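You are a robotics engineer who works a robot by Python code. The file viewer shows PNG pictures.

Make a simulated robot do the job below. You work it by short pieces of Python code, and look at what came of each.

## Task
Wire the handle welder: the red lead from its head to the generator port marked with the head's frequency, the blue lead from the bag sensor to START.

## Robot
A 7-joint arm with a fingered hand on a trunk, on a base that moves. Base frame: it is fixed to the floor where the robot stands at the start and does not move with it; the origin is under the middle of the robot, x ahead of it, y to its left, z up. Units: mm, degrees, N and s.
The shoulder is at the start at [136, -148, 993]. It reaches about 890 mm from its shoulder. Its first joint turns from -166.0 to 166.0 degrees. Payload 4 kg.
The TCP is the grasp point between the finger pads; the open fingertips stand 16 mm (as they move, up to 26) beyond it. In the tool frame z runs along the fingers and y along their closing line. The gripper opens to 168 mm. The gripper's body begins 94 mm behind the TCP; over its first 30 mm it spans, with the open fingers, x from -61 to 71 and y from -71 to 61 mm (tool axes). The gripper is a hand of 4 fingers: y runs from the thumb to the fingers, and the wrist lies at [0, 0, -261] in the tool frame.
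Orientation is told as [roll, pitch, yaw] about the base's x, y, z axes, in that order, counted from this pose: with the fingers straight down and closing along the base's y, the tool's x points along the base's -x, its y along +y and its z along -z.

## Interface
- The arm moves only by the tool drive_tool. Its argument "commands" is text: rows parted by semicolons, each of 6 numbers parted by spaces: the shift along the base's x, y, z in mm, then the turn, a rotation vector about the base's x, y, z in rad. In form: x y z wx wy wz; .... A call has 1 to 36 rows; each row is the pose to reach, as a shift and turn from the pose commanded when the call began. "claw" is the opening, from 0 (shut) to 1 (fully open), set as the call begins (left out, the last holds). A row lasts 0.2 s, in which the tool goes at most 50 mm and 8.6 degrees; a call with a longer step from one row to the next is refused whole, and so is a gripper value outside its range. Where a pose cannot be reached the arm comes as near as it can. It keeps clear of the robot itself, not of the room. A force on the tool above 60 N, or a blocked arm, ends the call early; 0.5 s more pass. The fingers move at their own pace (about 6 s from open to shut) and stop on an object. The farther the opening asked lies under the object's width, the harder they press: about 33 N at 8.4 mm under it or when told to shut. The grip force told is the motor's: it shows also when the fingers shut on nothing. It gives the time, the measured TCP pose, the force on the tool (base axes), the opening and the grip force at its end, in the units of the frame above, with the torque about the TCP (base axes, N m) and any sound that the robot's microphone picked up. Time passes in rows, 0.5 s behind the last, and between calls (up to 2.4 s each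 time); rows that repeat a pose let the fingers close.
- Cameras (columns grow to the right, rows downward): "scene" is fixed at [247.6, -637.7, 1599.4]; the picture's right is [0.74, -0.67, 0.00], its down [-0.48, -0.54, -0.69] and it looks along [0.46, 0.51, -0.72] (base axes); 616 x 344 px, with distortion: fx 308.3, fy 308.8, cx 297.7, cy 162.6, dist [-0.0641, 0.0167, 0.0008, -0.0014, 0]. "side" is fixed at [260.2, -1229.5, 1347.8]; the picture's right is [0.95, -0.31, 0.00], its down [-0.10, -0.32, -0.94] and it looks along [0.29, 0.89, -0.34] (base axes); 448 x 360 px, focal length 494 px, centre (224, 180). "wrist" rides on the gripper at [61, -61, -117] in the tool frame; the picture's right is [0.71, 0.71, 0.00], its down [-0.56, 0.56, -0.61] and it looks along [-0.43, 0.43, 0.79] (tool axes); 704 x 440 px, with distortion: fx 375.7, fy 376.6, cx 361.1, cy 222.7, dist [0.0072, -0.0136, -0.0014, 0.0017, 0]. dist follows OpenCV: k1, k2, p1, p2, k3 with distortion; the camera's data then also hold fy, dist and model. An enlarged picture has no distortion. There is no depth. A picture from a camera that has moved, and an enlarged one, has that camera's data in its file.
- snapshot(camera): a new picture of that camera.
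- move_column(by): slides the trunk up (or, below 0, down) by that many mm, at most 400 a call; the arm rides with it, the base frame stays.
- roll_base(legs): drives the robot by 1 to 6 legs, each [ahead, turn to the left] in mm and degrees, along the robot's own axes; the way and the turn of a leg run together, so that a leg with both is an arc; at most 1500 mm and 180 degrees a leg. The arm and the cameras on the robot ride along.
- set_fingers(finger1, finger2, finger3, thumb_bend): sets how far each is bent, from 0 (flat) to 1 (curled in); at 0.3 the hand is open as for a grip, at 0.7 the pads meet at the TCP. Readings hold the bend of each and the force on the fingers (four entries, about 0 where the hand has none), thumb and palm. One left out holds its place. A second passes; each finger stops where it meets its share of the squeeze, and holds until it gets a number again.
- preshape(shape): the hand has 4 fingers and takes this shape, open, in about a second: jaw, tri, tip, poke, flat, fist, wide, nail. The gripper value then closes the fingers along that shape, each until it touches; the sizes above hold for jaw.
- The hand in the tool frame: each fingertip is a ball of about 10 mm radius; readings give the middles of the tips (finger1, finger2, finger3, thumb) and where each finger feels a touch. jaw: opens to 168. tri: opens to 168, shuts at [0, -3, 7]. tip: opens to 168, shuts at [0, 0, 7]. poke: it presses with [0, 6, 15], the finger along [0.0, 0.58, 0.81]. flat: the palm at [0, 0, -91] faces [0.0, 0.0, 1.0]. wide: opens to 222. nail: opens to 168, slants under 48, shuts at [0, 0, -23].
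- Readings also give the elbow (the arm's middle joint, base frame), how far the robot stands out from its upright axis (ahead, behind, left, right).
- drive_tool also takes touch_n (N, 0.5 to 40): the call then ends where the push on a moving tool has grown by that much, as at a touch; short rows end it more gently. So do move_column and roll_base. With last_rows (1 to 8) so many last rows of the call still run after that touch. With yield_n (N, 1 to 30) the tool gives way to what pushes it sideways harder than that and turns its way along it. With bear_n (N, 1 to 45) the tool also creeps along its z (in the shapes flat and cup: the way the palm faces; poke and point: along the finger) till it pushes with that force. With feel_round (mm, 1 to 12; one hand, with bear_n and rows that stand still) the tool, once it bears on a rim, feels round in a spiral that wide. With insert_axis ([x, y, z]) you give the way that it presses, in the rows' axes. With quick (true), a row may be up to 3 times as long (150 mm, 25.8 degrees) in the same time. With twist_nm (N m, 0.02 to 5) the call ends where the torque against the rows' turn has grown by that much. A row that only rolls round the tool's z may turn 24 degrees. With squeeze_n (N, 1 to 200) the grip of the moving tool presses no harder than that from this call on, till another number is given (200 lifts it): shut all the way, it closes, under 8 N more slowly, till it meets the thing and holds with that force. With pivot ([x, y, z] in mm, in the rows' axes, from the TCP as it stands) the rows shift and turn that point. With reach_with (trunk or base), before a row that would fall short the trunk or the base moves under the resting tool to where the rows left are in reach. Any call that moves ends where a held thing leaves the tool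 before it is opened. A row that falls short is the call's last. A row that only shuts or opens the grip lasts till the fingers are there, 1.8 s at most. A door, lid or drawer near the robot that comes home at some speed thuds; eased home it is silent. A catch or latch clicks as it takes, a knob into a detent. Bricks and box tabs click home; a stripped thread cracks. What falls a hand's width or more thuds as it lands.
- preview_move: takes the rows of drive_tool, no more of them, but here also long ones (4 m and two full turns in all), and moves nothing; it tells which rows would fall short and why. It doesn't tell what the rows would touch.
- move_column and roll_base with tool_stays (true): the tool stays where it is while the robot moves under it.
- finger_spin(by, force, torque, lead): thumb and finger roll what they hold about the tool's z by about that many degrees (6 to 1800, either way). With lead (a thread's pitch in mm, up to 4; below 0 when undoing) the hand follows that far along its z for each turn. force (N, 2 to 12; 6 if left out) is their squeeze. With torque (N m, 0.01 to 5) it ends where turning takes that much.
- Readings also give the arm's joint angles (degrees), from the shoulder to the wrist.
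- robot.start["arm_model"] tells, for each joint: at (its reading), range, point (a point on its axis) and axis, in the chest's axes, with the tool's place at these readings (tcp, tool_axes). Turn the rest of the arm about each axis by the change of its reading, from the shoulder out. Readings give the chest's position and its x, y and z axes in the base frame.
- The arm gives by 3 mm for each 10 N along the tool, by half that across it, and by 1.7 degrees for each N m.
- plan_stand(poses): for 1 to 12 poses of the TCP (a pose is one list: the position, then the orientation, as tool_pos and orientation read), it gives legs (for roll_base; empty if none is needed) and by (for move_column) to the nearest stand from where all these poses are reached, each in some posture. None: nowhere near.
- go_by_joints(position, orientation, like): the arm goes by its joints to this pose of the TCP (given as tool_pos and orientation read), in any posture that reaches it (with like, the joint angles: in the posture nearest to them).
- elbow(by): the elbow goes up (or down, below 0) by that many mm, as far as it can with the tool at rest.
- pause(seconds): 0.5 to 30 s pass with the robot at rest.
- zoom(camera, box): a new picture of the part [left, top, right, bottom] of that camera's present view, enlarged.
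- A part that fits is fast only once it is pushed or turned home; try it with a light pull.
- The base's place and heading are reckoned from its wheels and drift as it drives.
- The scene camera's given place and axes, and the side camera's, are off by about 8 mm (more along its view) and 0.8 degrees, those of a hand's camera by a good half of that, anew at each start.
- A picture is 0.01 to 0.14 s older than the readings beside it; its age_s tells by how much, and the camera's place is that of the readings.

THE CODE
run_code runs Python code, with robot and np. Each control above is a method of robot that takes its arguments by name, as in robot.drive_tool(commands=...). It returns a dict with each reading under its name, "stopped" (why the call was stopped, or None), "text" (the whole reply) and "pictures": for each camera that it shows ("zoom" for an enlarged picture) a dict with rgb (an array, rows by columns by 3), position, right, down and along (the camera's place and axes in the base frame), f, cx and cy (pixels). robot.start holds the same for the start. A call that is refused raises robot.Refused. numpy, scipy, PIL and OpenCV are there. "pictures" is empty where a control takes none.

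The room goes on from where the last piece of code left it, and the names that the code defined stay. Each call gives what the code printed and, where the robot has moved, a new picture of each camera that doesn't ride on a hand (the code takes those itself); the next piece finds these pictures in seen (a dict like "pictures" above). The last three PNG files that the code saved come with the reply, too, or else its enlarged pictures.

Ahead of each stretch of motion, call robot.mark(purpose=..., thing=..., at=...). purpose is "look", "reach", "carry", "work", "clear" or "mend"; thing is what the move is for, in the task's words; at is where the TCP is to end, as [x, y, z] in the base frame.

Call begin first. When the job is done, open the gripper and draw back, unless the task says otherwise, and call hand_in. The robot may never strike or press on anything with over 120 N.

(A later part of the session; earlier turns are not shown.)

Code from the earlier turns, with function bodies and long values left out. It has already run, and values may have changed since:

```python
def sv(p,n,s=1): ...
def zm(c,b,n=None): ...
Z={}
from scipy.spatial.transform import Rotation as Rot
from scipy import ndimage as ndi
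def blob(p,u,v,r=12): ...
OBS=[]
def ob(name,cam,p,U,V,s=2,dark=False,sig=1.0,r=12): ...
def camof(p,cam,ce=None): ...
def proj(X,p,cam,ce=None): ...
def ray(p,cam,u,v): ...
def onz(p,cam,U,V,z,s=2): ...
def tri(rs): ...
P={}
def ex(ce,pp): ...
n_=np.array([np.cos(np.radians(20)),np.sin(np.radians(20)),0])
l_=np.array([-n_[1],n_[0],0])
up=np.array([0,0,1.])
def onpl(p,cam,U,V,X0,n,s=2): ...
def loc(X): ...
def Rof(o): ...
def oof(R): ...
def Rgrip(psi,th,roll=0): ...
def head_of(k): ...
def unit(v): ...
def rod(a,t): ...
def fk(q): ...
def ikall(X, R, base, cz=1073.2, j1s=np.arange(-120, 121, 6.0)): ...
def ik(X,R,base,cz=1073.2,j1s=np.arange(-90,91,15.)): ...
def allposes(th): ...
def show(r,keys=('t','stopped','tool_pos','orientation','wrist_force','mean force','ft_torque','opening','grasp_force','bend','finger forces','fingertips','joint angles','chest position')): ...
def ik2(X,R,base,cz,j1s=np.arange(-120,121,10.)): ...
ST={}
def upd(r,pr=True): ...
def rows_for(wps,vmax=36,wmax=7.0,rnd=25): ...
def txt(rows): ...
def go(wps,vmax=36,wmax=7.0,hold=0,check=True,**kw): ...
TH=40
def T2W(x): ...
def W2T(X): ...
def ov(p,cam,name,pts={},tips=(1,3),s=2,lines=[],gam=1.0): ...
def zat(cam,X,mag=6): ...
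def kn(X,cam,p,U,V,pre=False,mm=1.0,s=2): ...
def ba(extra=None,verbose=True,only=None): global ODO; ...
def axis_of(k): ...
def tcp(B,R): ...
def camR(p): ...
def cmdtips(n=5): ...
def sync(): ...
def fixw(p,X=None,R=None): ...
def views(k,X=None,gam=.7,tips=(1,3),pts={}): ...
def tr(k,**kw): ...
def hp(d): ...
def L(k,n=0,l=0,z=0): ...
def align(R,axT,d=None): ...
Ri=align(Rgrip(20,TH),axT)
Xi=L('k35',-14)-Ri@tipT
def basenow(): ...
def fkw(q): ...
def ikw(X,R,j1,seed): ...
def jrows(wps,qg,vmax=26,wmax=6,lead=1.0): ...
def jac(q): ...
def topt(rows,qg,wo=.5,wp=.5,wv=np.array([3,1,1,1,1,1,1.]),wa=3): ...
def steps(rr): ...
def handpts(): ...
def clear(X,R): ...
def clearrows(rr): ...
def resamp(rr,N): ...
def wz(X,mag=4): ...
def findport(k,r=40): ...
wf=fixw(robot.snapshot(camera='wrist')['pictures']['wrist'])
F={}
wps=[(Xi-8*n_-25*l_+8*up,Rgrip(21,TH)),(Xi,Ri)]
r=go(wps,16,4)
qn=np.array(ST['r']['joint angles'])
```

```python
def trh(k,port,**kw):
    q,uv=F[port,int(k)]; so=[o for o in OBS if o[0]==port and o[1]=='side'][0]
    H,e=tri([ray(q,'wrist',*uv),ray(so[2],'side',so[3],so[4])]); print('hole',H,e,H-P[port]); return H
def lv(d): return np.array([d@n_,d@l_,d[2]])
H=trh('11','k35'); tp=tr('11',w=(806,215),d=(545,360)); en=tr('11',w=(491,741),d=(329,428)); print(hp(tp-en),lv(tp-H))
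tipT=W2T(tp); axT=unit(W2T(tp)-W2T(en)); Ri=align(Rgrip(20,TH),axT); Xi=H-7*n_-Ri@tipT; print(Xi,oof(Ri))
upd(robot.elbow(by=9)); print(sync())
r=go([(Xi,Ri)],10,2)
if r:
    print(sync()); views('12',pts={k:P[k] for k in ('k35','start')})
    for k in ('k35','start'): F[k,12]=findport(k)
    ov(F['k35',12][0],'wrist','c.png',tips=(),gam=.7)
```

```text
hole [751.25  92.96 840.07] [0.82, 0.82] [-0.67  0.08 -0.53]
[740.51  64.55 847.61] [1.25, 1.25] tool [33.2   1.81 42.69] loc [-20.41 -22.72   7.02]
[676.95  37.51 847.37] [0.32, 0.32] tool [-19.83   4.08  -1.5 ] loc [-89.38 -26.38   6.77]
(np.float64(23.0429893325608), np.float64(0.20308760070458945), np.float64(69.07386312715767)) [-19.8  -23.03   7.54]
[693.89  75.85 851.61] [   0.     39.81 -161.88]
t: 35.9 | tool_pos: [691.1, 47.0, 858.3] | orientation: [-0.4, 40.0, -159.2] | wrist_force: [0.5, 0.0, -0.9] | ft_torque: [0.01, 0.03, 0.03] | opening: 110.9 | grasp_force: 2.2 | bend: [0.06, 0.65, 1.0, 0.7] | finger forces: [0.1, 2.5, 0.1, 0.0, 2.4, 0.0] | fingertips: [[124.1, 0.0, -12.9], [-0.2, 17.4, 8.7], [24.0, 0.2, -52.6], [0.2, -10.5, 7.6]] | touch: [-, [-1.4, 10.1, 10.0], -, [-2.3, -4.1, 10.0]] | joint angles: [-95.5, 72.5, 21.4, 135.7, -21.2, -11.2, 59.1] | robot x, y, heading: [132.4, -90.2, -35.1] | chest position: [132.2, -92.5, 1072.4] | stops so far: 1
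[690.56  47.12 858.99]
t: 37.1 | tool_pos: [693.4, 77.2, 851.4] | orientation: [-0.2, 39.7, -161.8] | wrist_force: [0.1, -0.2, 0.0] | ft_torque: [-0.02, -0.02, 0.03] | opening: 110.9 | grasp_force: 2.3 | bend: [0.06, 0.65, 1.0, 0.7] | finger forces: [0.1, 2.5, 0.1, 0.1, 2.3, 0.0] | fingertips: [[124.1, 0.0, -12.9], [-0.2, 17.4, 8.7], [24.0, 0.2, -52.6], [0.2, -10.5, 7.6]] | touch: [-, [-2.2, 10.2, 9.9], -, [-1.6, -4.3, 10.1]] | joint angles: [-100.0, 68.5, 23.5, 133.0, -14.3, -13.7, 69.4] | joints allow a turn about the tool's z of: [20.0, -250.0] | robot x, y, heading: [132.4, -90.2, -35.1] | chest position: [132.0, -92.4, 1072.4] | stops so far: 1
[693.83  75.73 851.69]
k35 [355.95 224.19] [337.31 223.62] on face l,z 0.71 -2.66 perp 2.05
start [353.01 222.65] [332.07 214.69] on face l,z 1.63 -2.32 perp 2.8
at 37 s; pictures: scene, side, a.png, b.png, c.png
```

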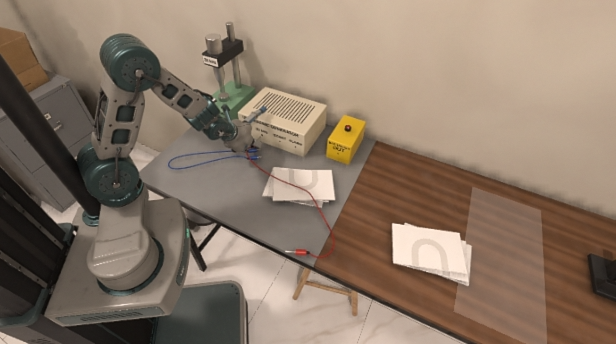

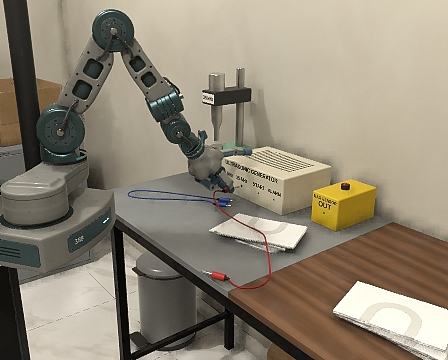

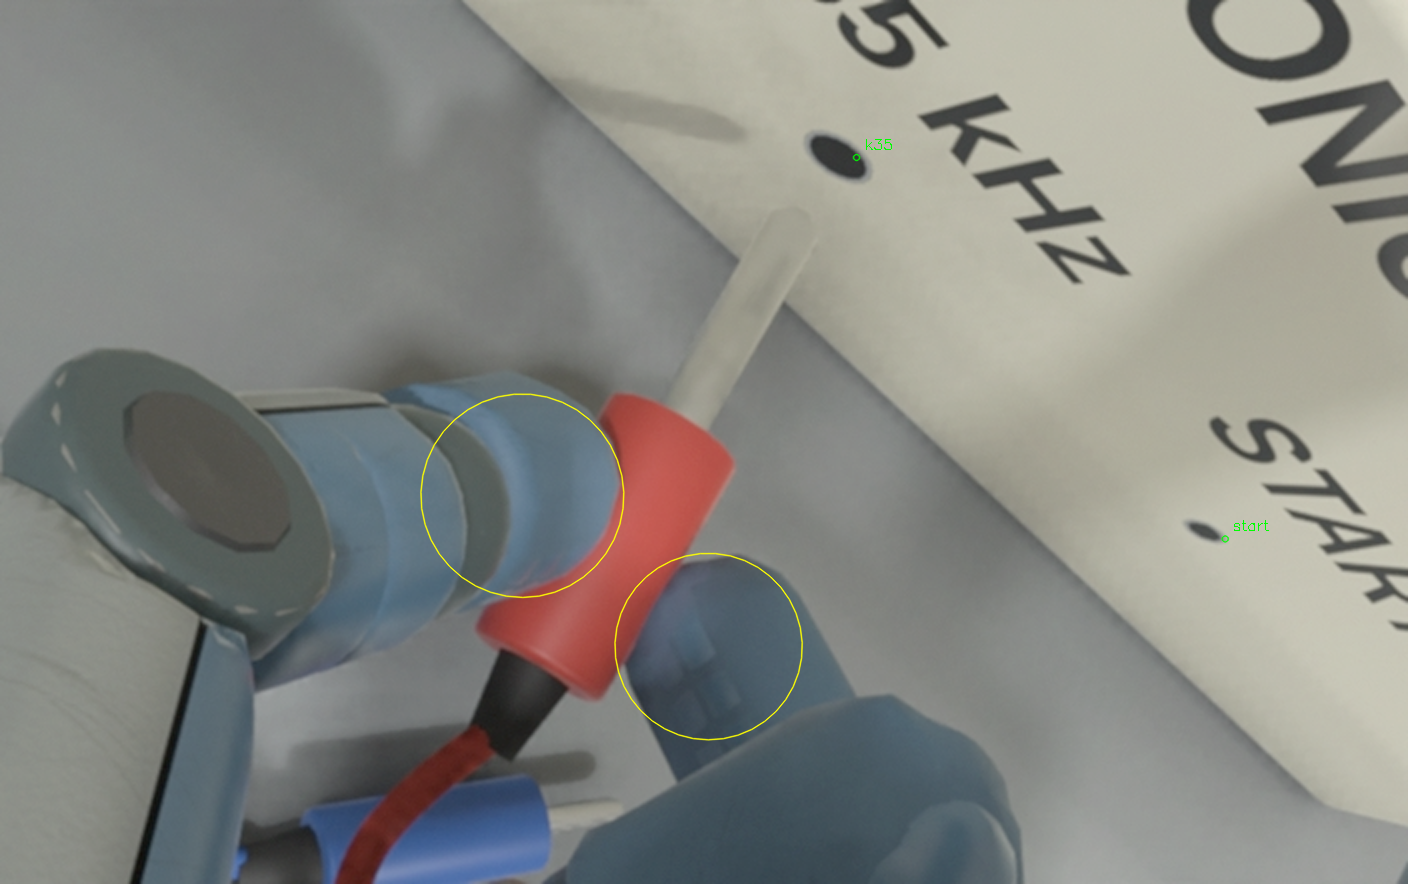

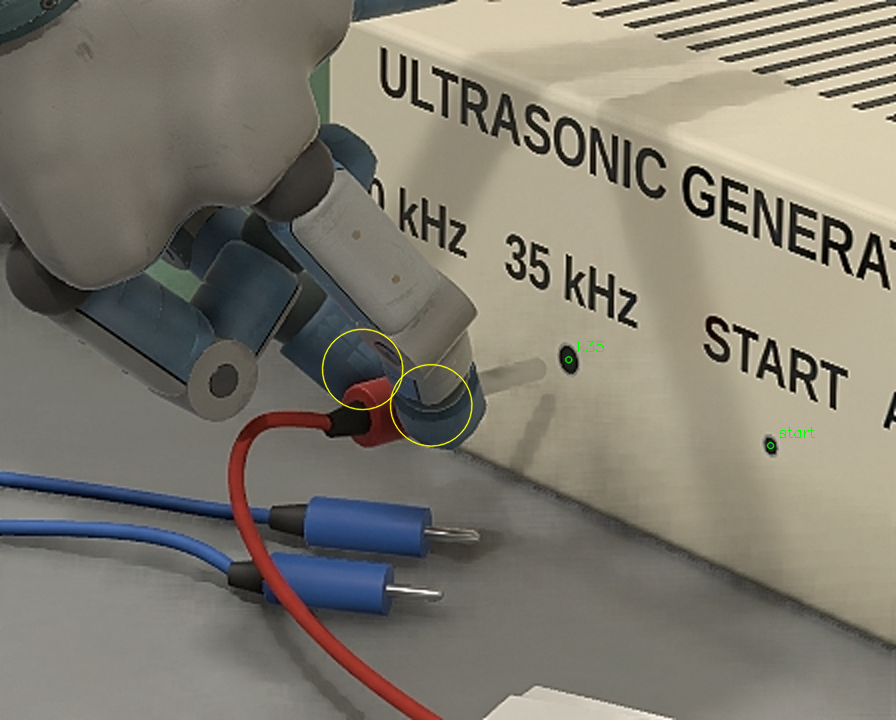

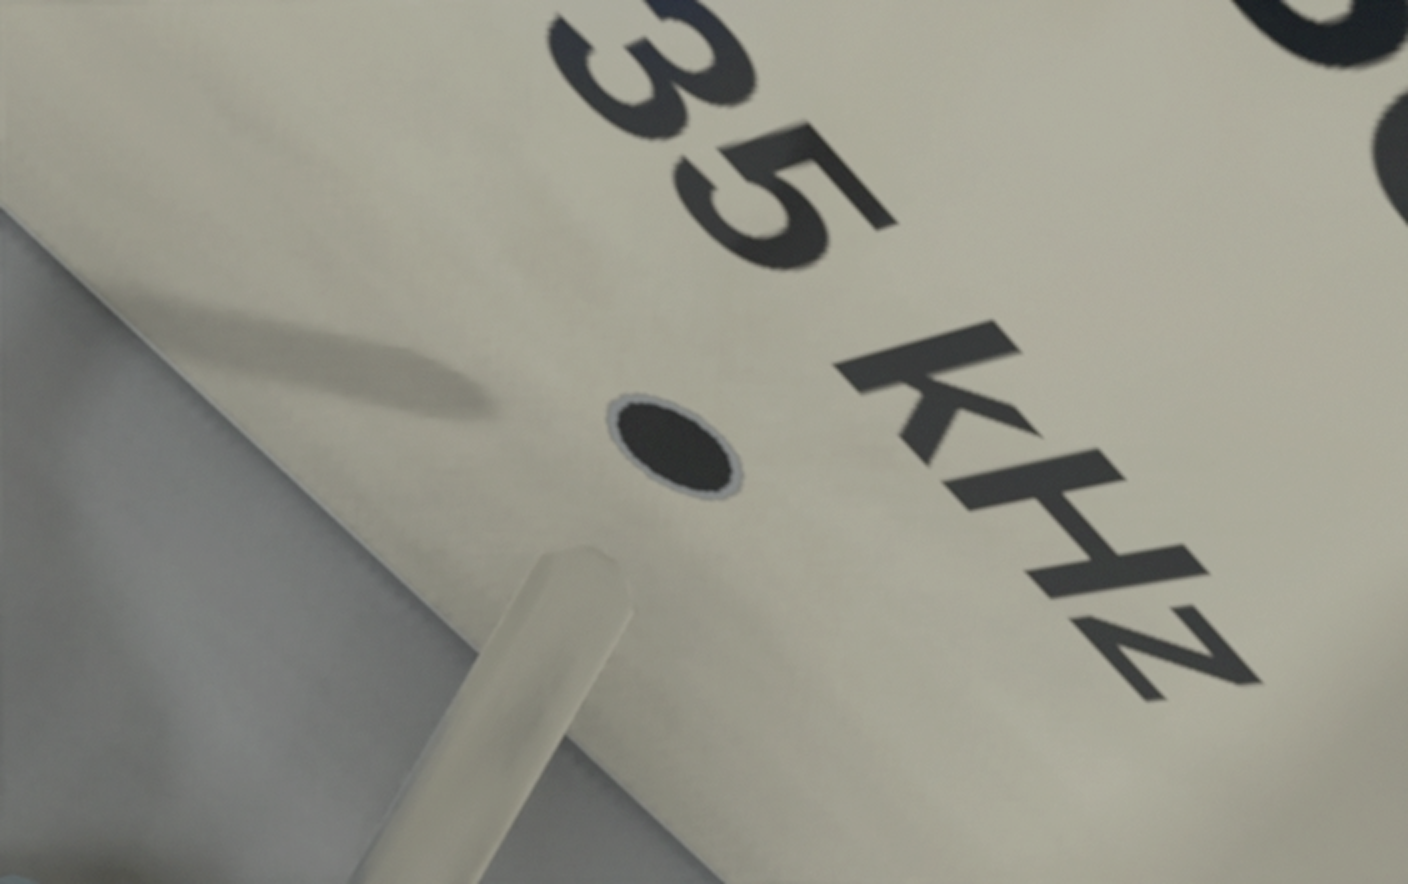

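```python
H=trh('12','k35')
tp,e=tri([ray(F['k35',12][0],'wrist',601/2,566/2),ray(Z['d12'],'side',543/2,367/2)]); en=tr('12',w=(490,744),d=(329,426)); print(e,hp(tp-en),lv(tp-H))
q=zat('side',P['k35']-15*n_,10); ov(q,'side','a.png',tips=(),s=3,lines=[[P['k35'],P['k35']-90*n_]])
c,d=ray(F['k35',12][0],'wrist',*F['k35',12][1]); Hw=c+d*((H-c)@d)
ov(Z['w12'],'wrist','b.png',tips=(),lines=[[Hw,Hw-90*n_]],gam=.7)
```

```text
hole [751.5   93.79 839.7 ] [0.89, 0.89] [-0.42  0.92 -0.9 ]
[679.82  66.45 840.12] [0.06, 0.06] tool [-19.86   4.44  -1.47] loc [-76.79  -0.17  -0.47]
[0.82, 0.82] (np.float64(20.988469762506124), np.float64(-0.3620796309572064), np.float64(68.3421544682929)) [-8.37  0.   -0.01]
at 37 s; pictures: a.png, b.png
```

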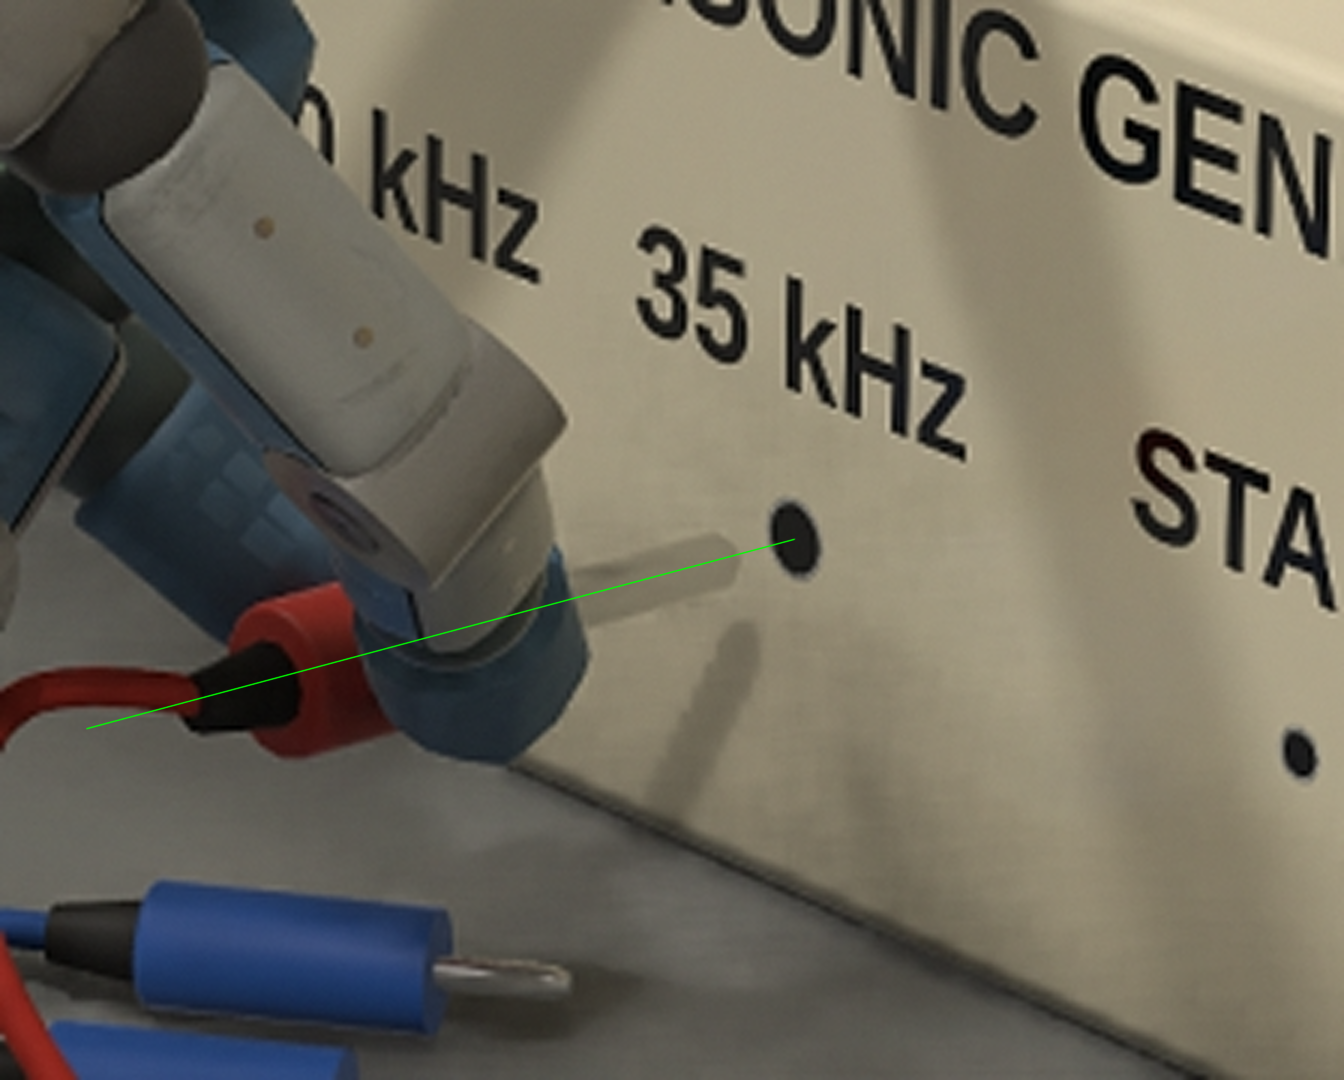

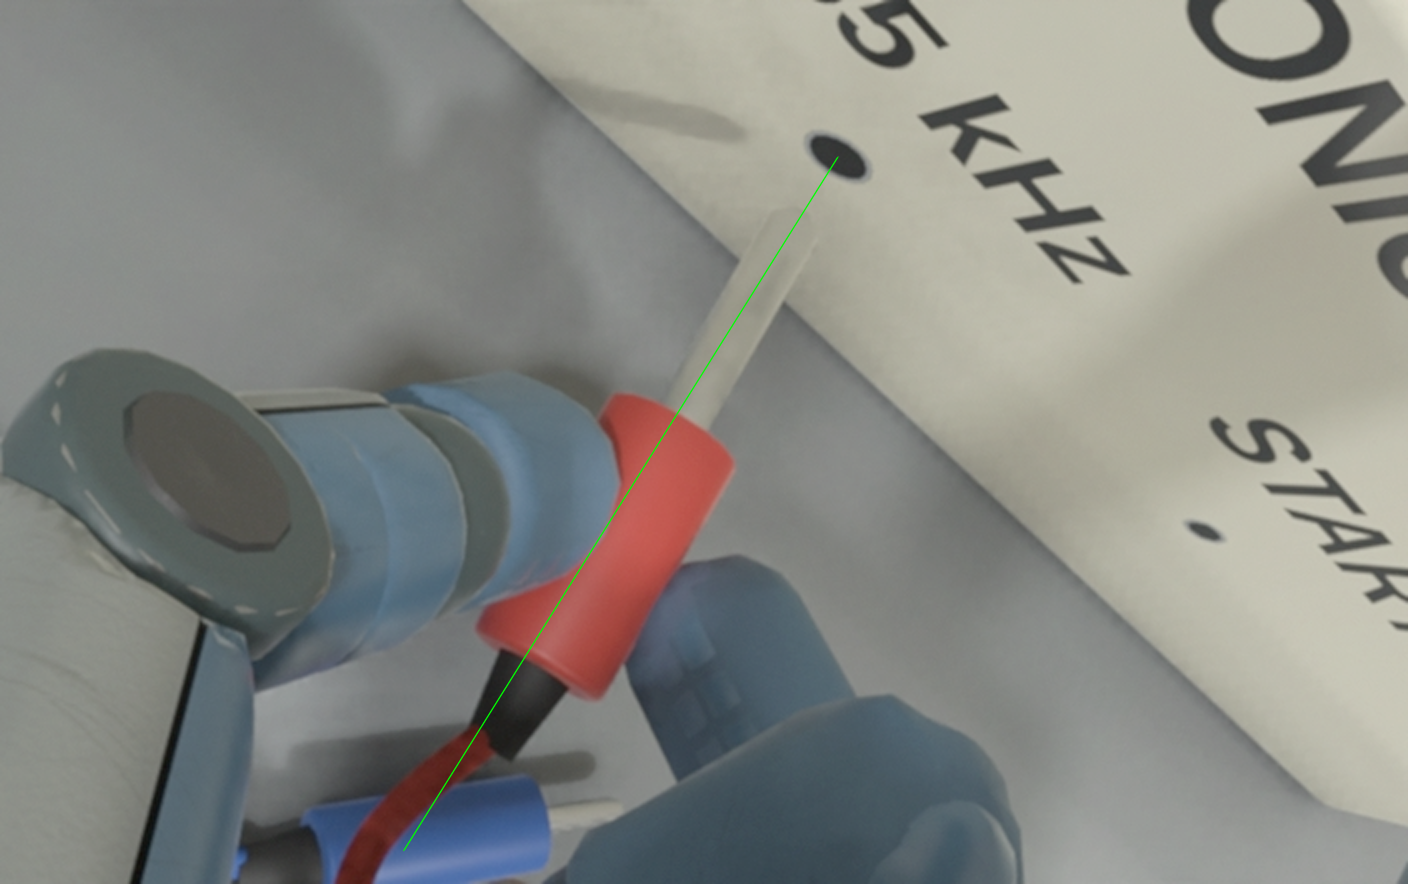

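```python
def insrows(tp,dists,corr,rv,nc=3):
    rows=[]
    for i,d in enumerate(dists):
        s=min(1,(i+1)/nc); Rr=Rot.from_rotvec(rv*s).as_matrix(); v=tp-ST['X']
        rows.append(np.r_[d*n_+corr*s+v-Rr@v,rv*s])
    return rows
robot.mark(purpose='work',thing='red lead plug into the 35 kHz port',at=[float(x) for x in ST['X']+37*n_])
XS=ST['X'].copy()
rows=insrows(tp,[1.5,3.5,5.5,7,8.2,9.4,10.6,12,14,16,18,20],np.zeros(3),np.radians(-1.2)*up)
upd(robot.drive_tool(commands=txt(rows),touch_n=2.5)); print(lv(sync()-XS)); views('13',tips=())
```

```text
t: 39.9 | tool_pos: [712.2, 82.8, 852.1] | orientation: [-0.1, 39.6, -163.0] | wrist_force: [-0.4, -0.7, 0.4] | ft_torque: [-0.02, 0.01, -0.05] | opening: 110.6 | grasp_force: 1.8 | bend: [0.06, 0.65, 1.0, 0.7] | finger forces: [0.0, 2.5, 0.0, 0.0, 2.3, 0.1] | fingertips: [[124.1, 0.0, -12.9], [-0.2, 17.4, 8.7], [24.0, 0.2, -52.6], [0.2, -10.5, 7.6]] | touch: [-, [-2.0, 11.2, 10.6], -, [-0.7, -3.4, 9.9]] | joint angles: [-100.0, 65.6, 25.5, 128.9, -11.6, -12.3, 73.6] | joints allow a turn about the tool's z of: [20.0, -280.0] | robot x, y, heading: [132.4, -90.2, -35.1] | chest position: [131.8, -92.3, 1072.4] | stops so far: 1
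[19.98  1.07  0.03]
at 40 s; pictures: scene, side, a.png, b.png, c.png
```

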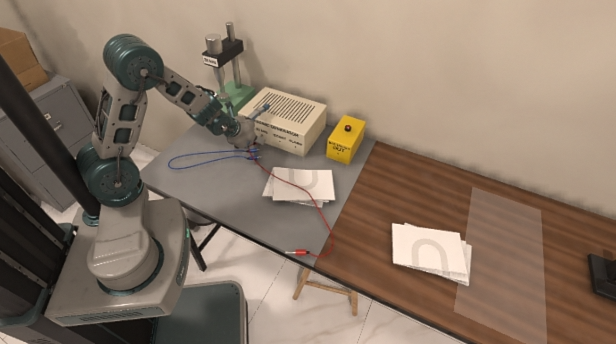

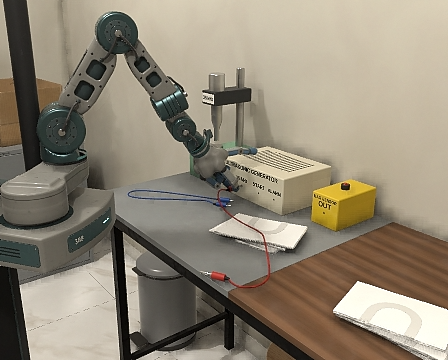

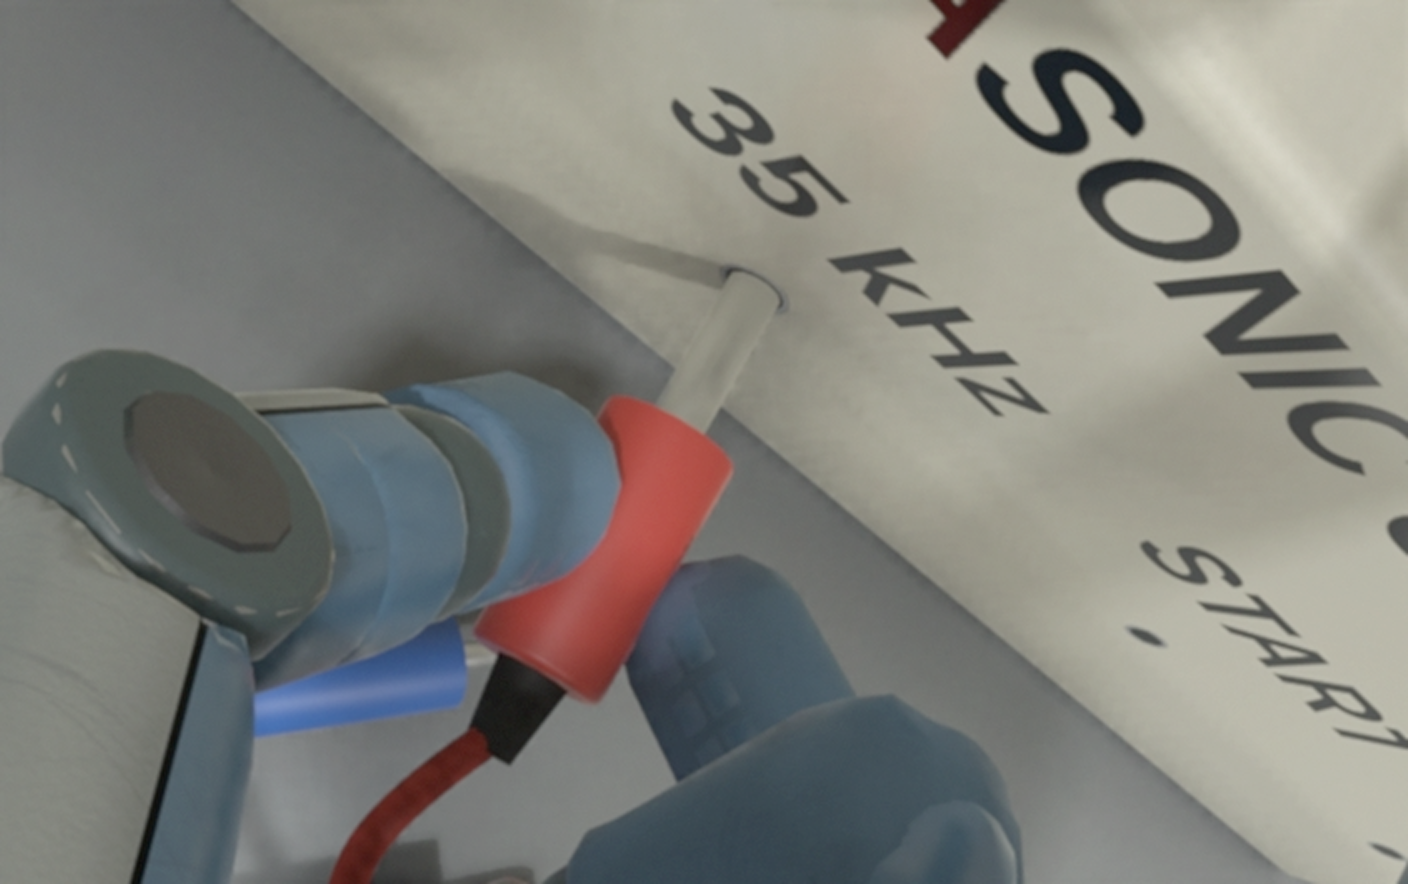

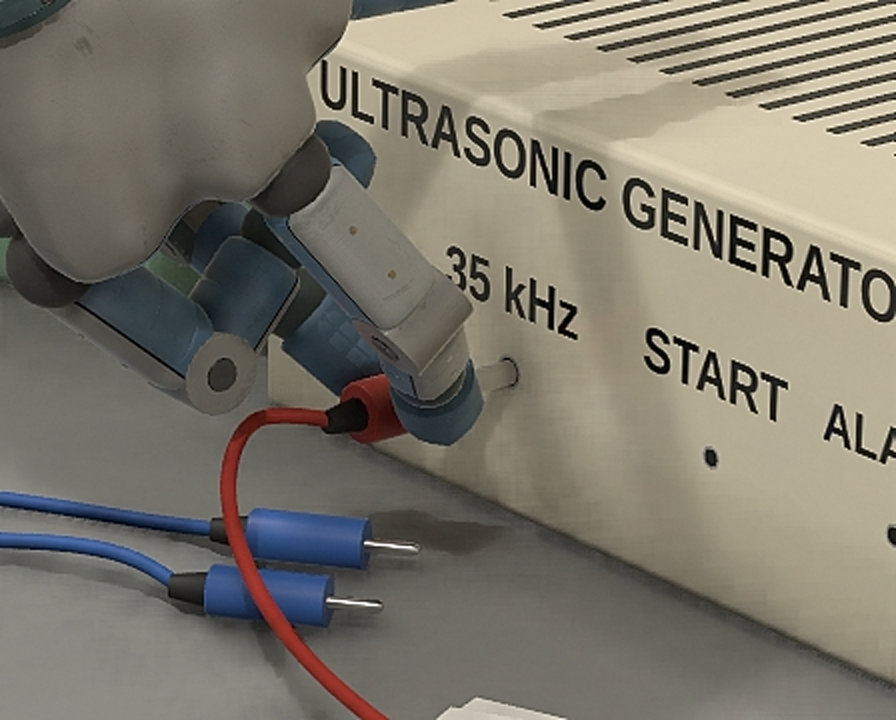

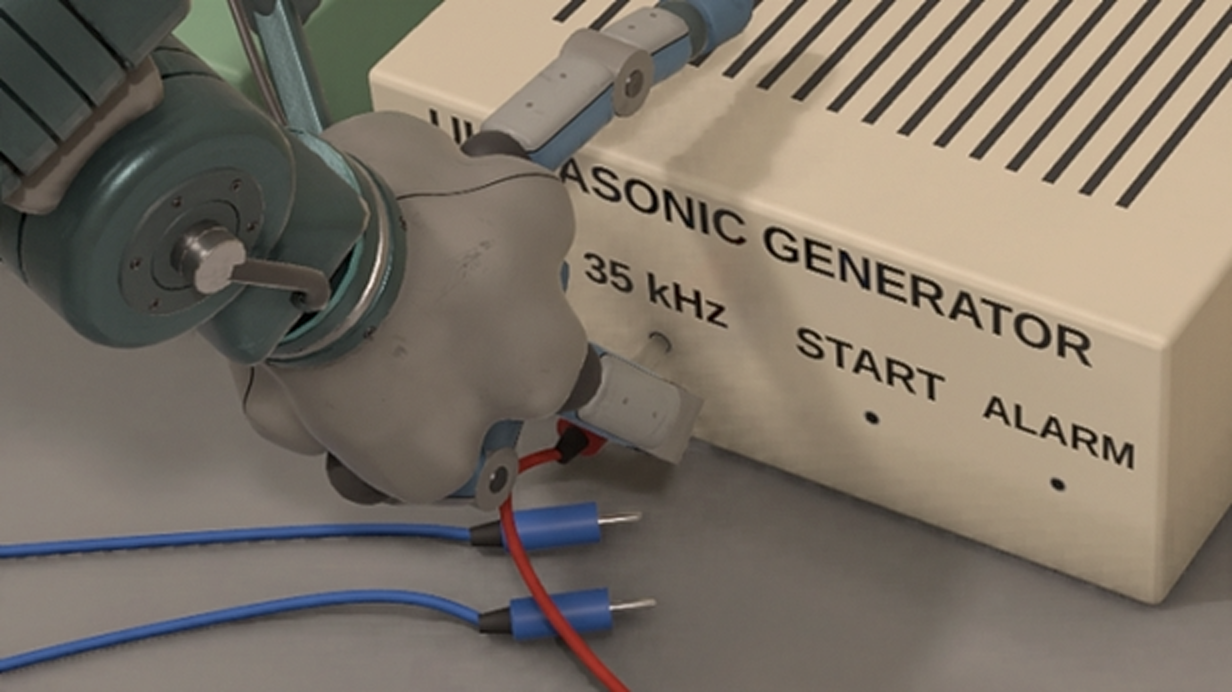

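```python
rows=[d*n_ for d in (2,4.5,7,9.5,11.5,13,14.5,15.5,16.5,17.5,18.5,19.5)]
upd(robot.drive_tool(commands=txt(rows),touch_n=7,squeeze_n=10)); print(lv(sync()-XS)); views('14',tips=())
```

```text
t: 40.9 | tool_pos: [719.0, 85.7, 852.9] | orientation: [0.0, 39.6, -163.0] | wrist_force: [-1.1, -2.6, 2.0] | ft_torque: [-0.01, 0.04, -0.01] | opening: 113.1 | grasp_force: 2.1 | bend: [0.0, 0.67, 1.0, 0.69] | finger forces: [0.1, 2.6, 0.0, 0.0, 0.7, 0.0] | fingertips: [[126.2, -0.2, -14.1], [0.1, 15.2, 8.7], [24.0, 0.2, -52.6], [0.2, -11.8, 6.1]] | touch: [-, [-2.6, 9.1, 12.6], -, [-3.2, -5.2, 11.0]] | joint angles: [-99.8, 64.6, 26.2, 127.2, -11.0, -11.6, 74.5] | joints allow a turn about the tool's z of: [10.0, -280.0] | robot x, y, heading: [132.4, -90.2, -35.1] | chest position: [131.7, -92.5, 1072.5] | stops so far: 1 | stopped in row 4: the held thing left the tool; the commanded pose is now the measured one
[27.16  0.62  0.78]
at 41 s; pictures: scene, side, a.png, b.png, c.png
```

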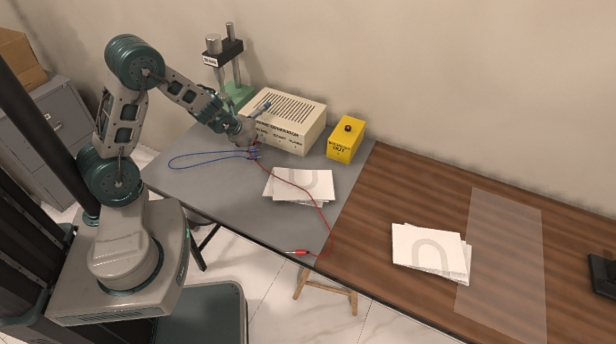

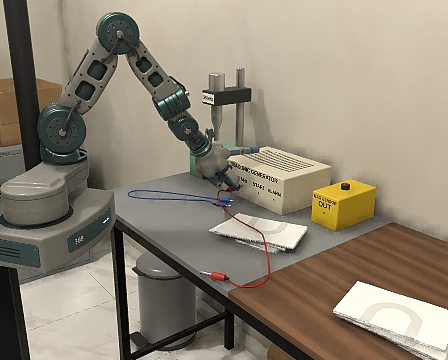

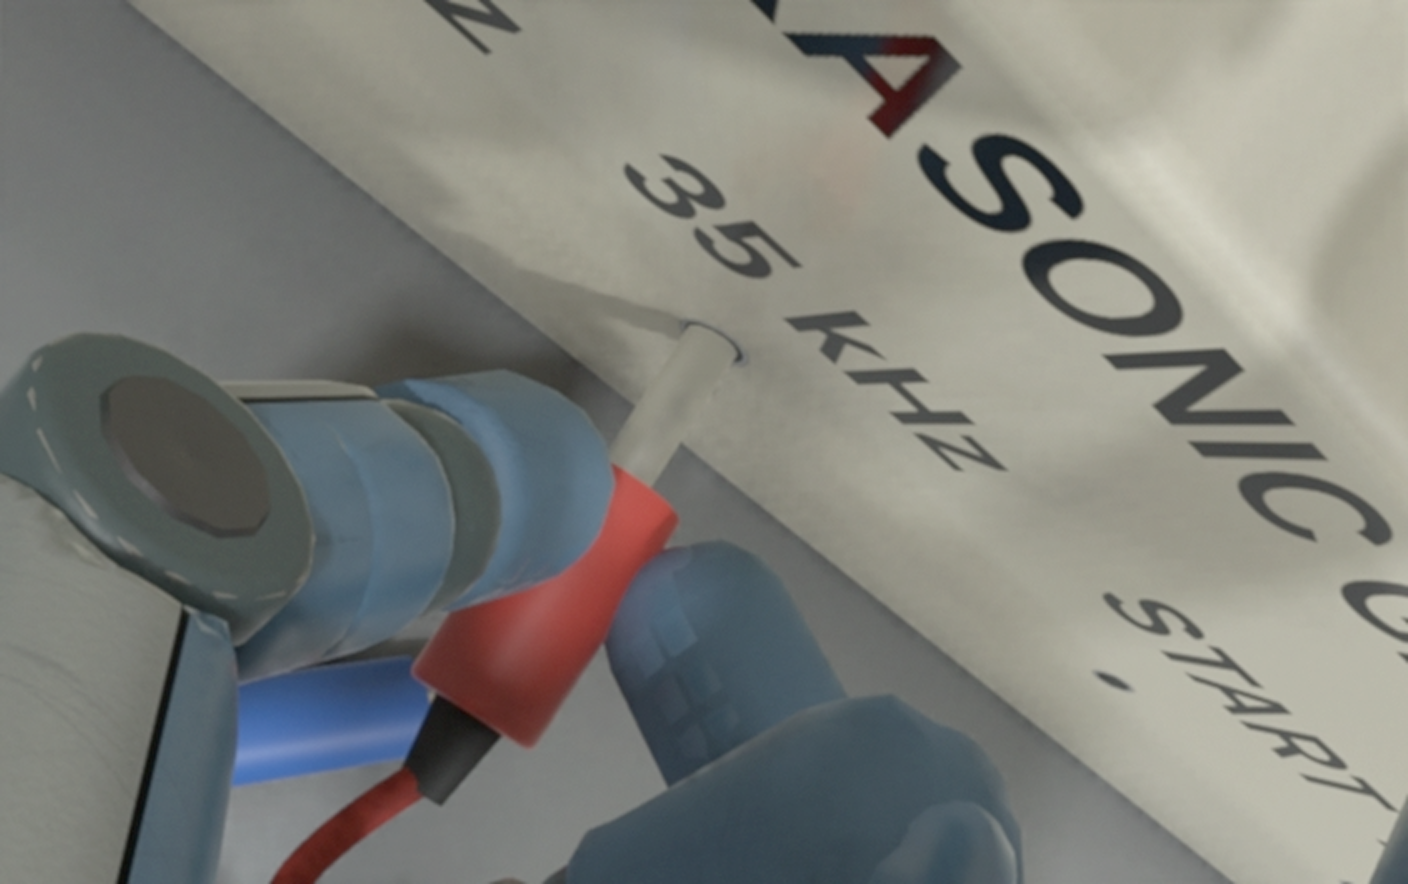

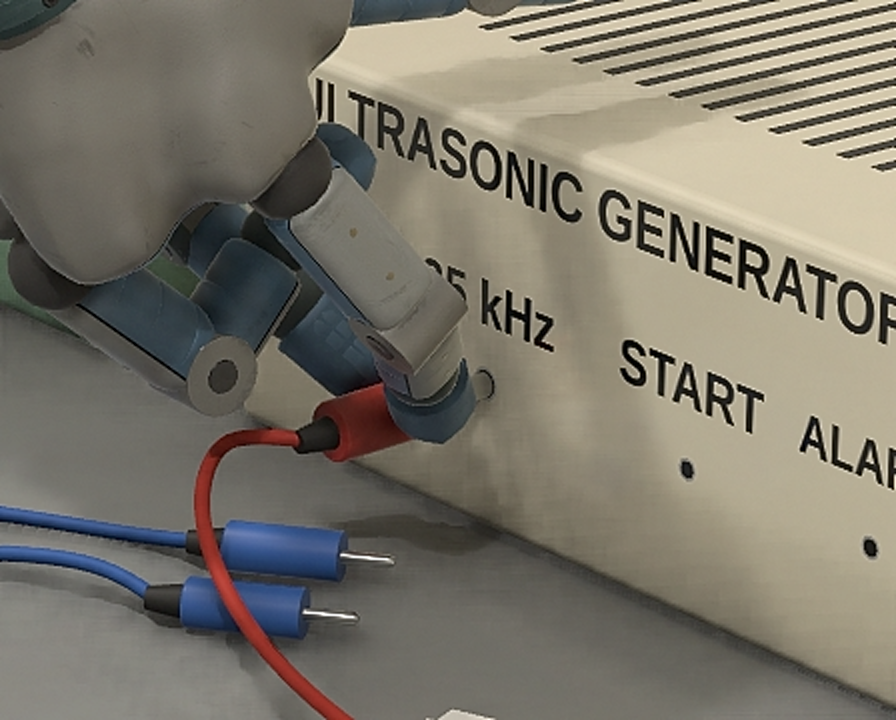

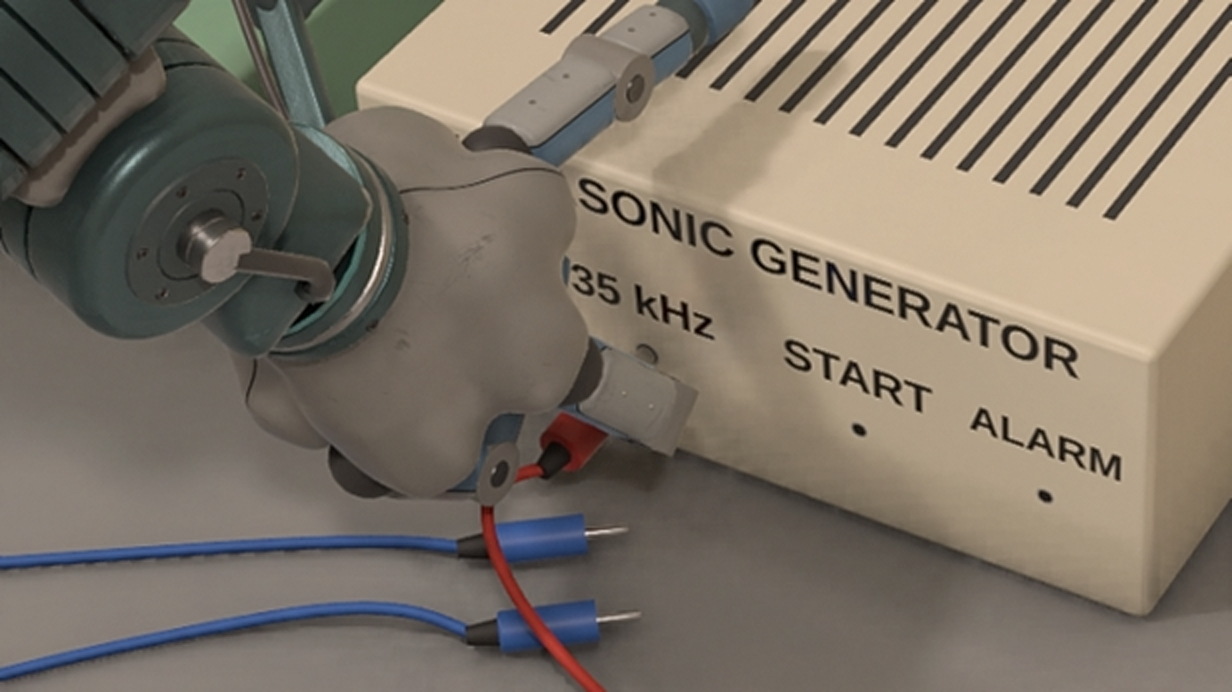

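```python
H=tr('14',w=(713,342),d=(484,386),s=(647,354)); en=tr('14',w=(422,786),d=(299,440),s=(545,468)); print(hp(H-en))
print('ball',lv(T2W([0,1.5,7.5])-H),'end',lv(en-H))
ST0=dict(ST); ST['X']=Z['w13']['X']
H=tr('13',w=(756,290),d=(508,373),s=(659,343)); en=tr('13',w=(490,746),d=(329,420),s=(562,453)); print(hp(H-en)); print('ball',lv(T2W([0,3.4,8])-H),'end',lv(en-H))
ST.update(ST0)
```

```text
[752.2   94.38 839.14] [0.47, 0.23, 0.43] tool [17.85  1.28 32.06] loc [ 0.78  1.32 -1.45]
[697.42  76.   837.02] [0.4, 0.61, 0.89] tool [-28.01   2.84  -3.13] loc [-56.98   2.78  -3.58]
(np.float64(18.54386139454524), np.float64(2.1052288998218285), np.float64(57.820751338497054))
ball [-29.37   1.32   7.55] end [-57.76   1.47  -2.12]
[752.2   94.19 839.29] [0.22, 0.4, 0.44] tool [23.91  1.52 35.92] loc [ 0.72  1.14 -1.31]
[698.1   73.77 839.61] [0.37, 0.65, 0.79] tool [-20.35   5.23  -1.11] loc [-57.11   0.46  -0.99]
(np.float64(20.67740502700859), np.float64(-0.31586975762492064), np.float64(57.82999393337737))
ball [-36.27   0.02   6.27] end [-57.83  -0.68   0.32]
at 41 s; pictures: none, as the robot has not moved
```

```python
H35=np.array([752.2,94.3,839.2]); Rk=ST['R'].copy()
Xg=H35-39*n_+0.3*up+0.5*l_-Rk@np.array([0,0,7.5])
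robot.mark(purpose='mend',thing='red lead plug in the 35 kHz port',at=[float(x) for x in Xg])
upd(robot.set_fingers(finger2=0.645,thumb_bend=0.645)); sync()
views('15')
```

```text
t: 42.2 | tool_pos: [719.2, 86.2, 852.8] | orientation: [-0.1, 39.6, -163.0] | wrist_force: [-0.3, 0.0, 0.3] | mean force: [-0.18, -0.44, 0.4] | ft_torque: [0.01, -0.02, -0.01] | opening: 115.7 | grasp_force: 0.0 | bend: [0.0, 0.63, 1.0, 0.64] | finger forces: [0.0, 0.0, 0.1, 0.1, 0.1, 0.0] | fingertips: [[126.6, 0.2, -15.1], [0.0, 22.9, 7.9], [24.0, 0.2, -52.6], [-0.2, -22.4, 7.1]] | joint angles: [-99.7, 64.6, 26.1, 127.3, -11.1, -11.6, 74.4] | robot x, y, heading: [132.4, -90.2, -35.1] | chest position: [131.9, -92.3, 1072.4] | stops so far: 1
at 42 s; pictures: scene, side, a.png, b.png, c.png
```

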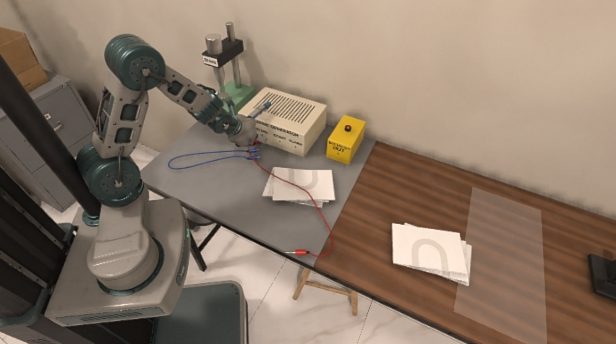

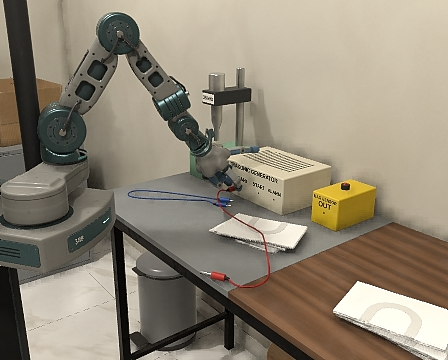

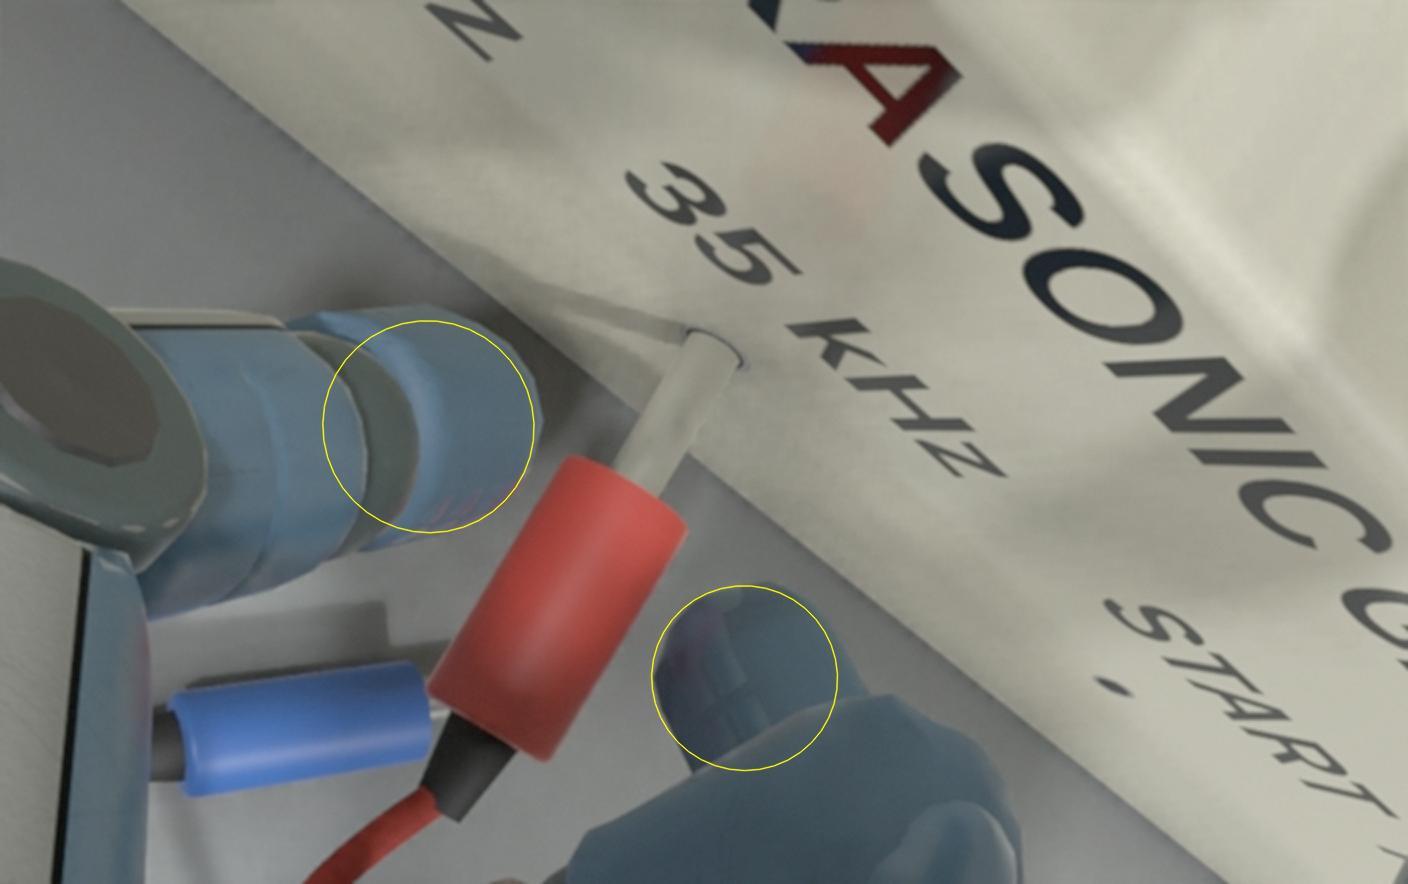

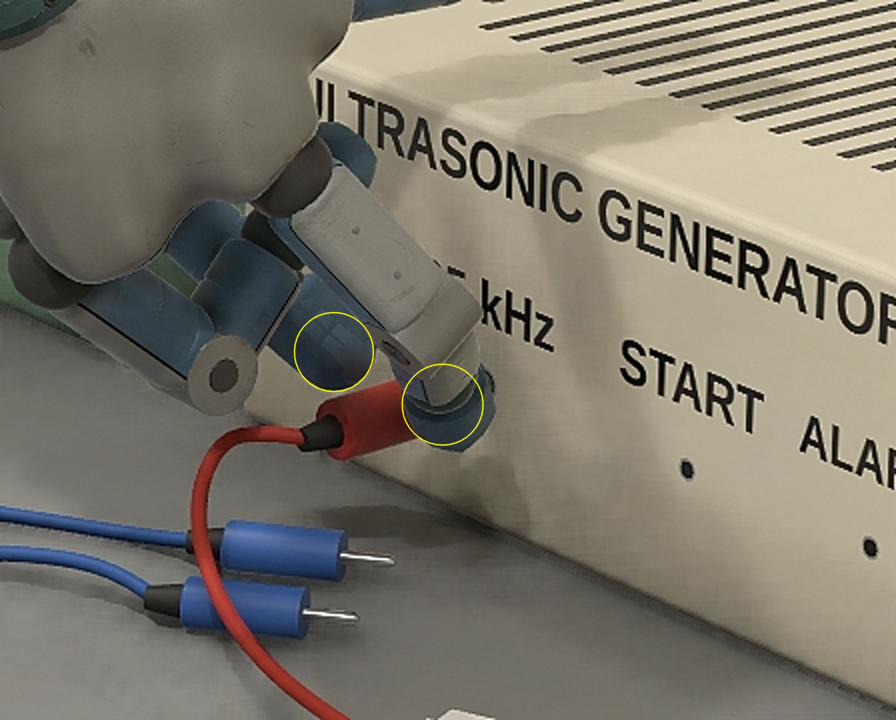

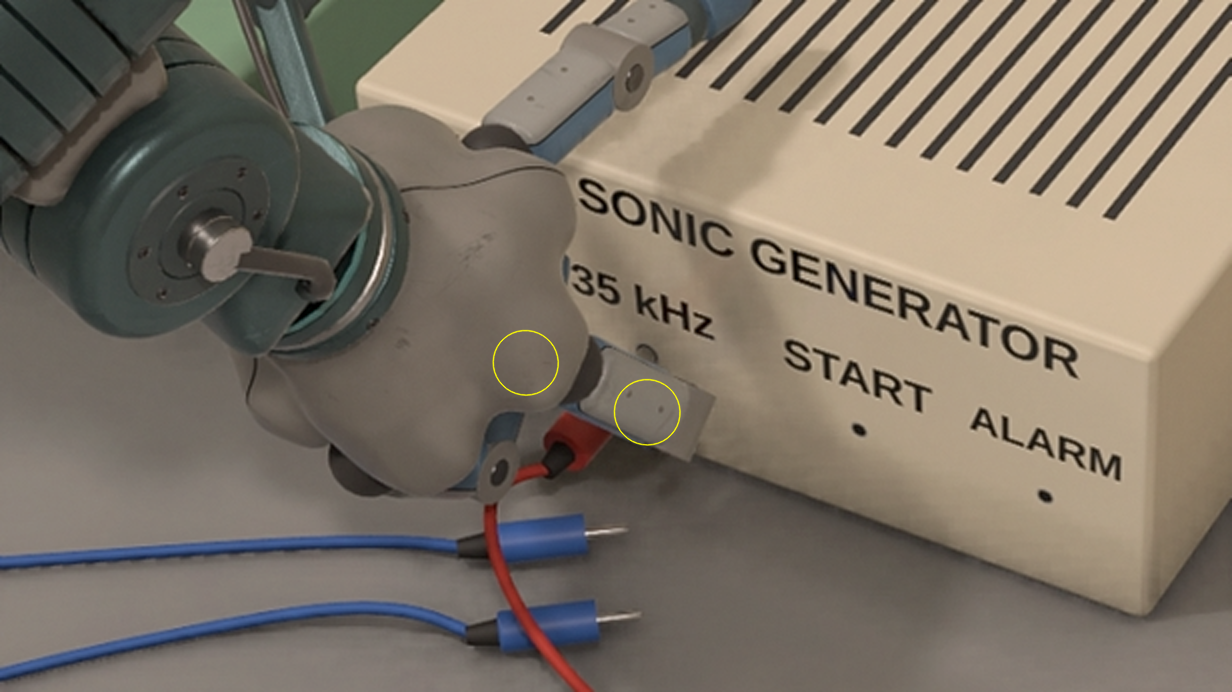

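```python
Xg=H35-38*n_-0.5*up-Rk@np.array([0,0,9.])
r=go([(Xg,Rk)],6,2,squeeze_n=14)
upd(robot.set_fingers(finger2=0.69,thumb_bend=0.69)); print(lv(sync()-XS)); views('16',tips=())
```

```text
t: 43.5 | tool_pos: [711.6, 78.2, 845.3] | orientation: [-0.1, 39.6, -163.0] | wrist_force: [-0.2, -0.9, -0.9] | ft_torque: [-0.02, 0.02, 0.03] | opening: 115.3 | grasp_force: 0.1 | bend: [0.0, 0.64, 1.0, 0.64] | finger forces: [0.0, 0.0, 0.0, 0.0, 0.0, 0.1] | fingertips: [[126.9, 0.5, -14.7], [0.4, 22.3, 7.1], [24.0, 0.2, -52.6], [-0.2, -22.4, 7.1]] | joint angles: [-99.4, 65.7, 26.6, 129.3, -12.1, -13.8, 72.7] | joints allow a turn about the tool's z of: [20.0, -280.0] | robot x, y, heading: [132.4, -90.2, -35.1] | chest position: [131.9, -92.3, 1072.4] | stops so far: 1
t: 44.7 | tool_pos: [710.8, 81.8, 845.6] | orientation: [-0.1, 39.6, -162.9] | wrist_force: [0.1, 2.8, -0.1] | mean force: [-0.35, 0.73, 0.15] | ft_torque: [0.04, -0.03, 0.01] | opening: 114.1 | grasp_force: 5.2 | bend: [0.0, 0.64, 1.0, 0.7] | finger forces: [0.0, 3.6, 0.0, 0.0, 6.3, 0.1] | fingertips: [[126.9, 0.5, -14.7], [0.0, 20.4, 9.5], [24.0, 0.2, -52.6], [0.8, -10.3, 6.2]] | touch: [-, [0.7, 11.6, 8.8], -, [0.7, -3.9, 8.7]] | joint angles: [-99.5, 65.6, 26.6, 129.3, -12.1, -13.7, 72.7] | robot x, y, heading: [132.4, -90.2, -35.1] | chest position: [131.8, -92.1, 1072.4] | stops so far: 1
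[17.47 -1.68 -6.65]
at 45 s; pictures: scene, side, a.png, b.png, c.png
```

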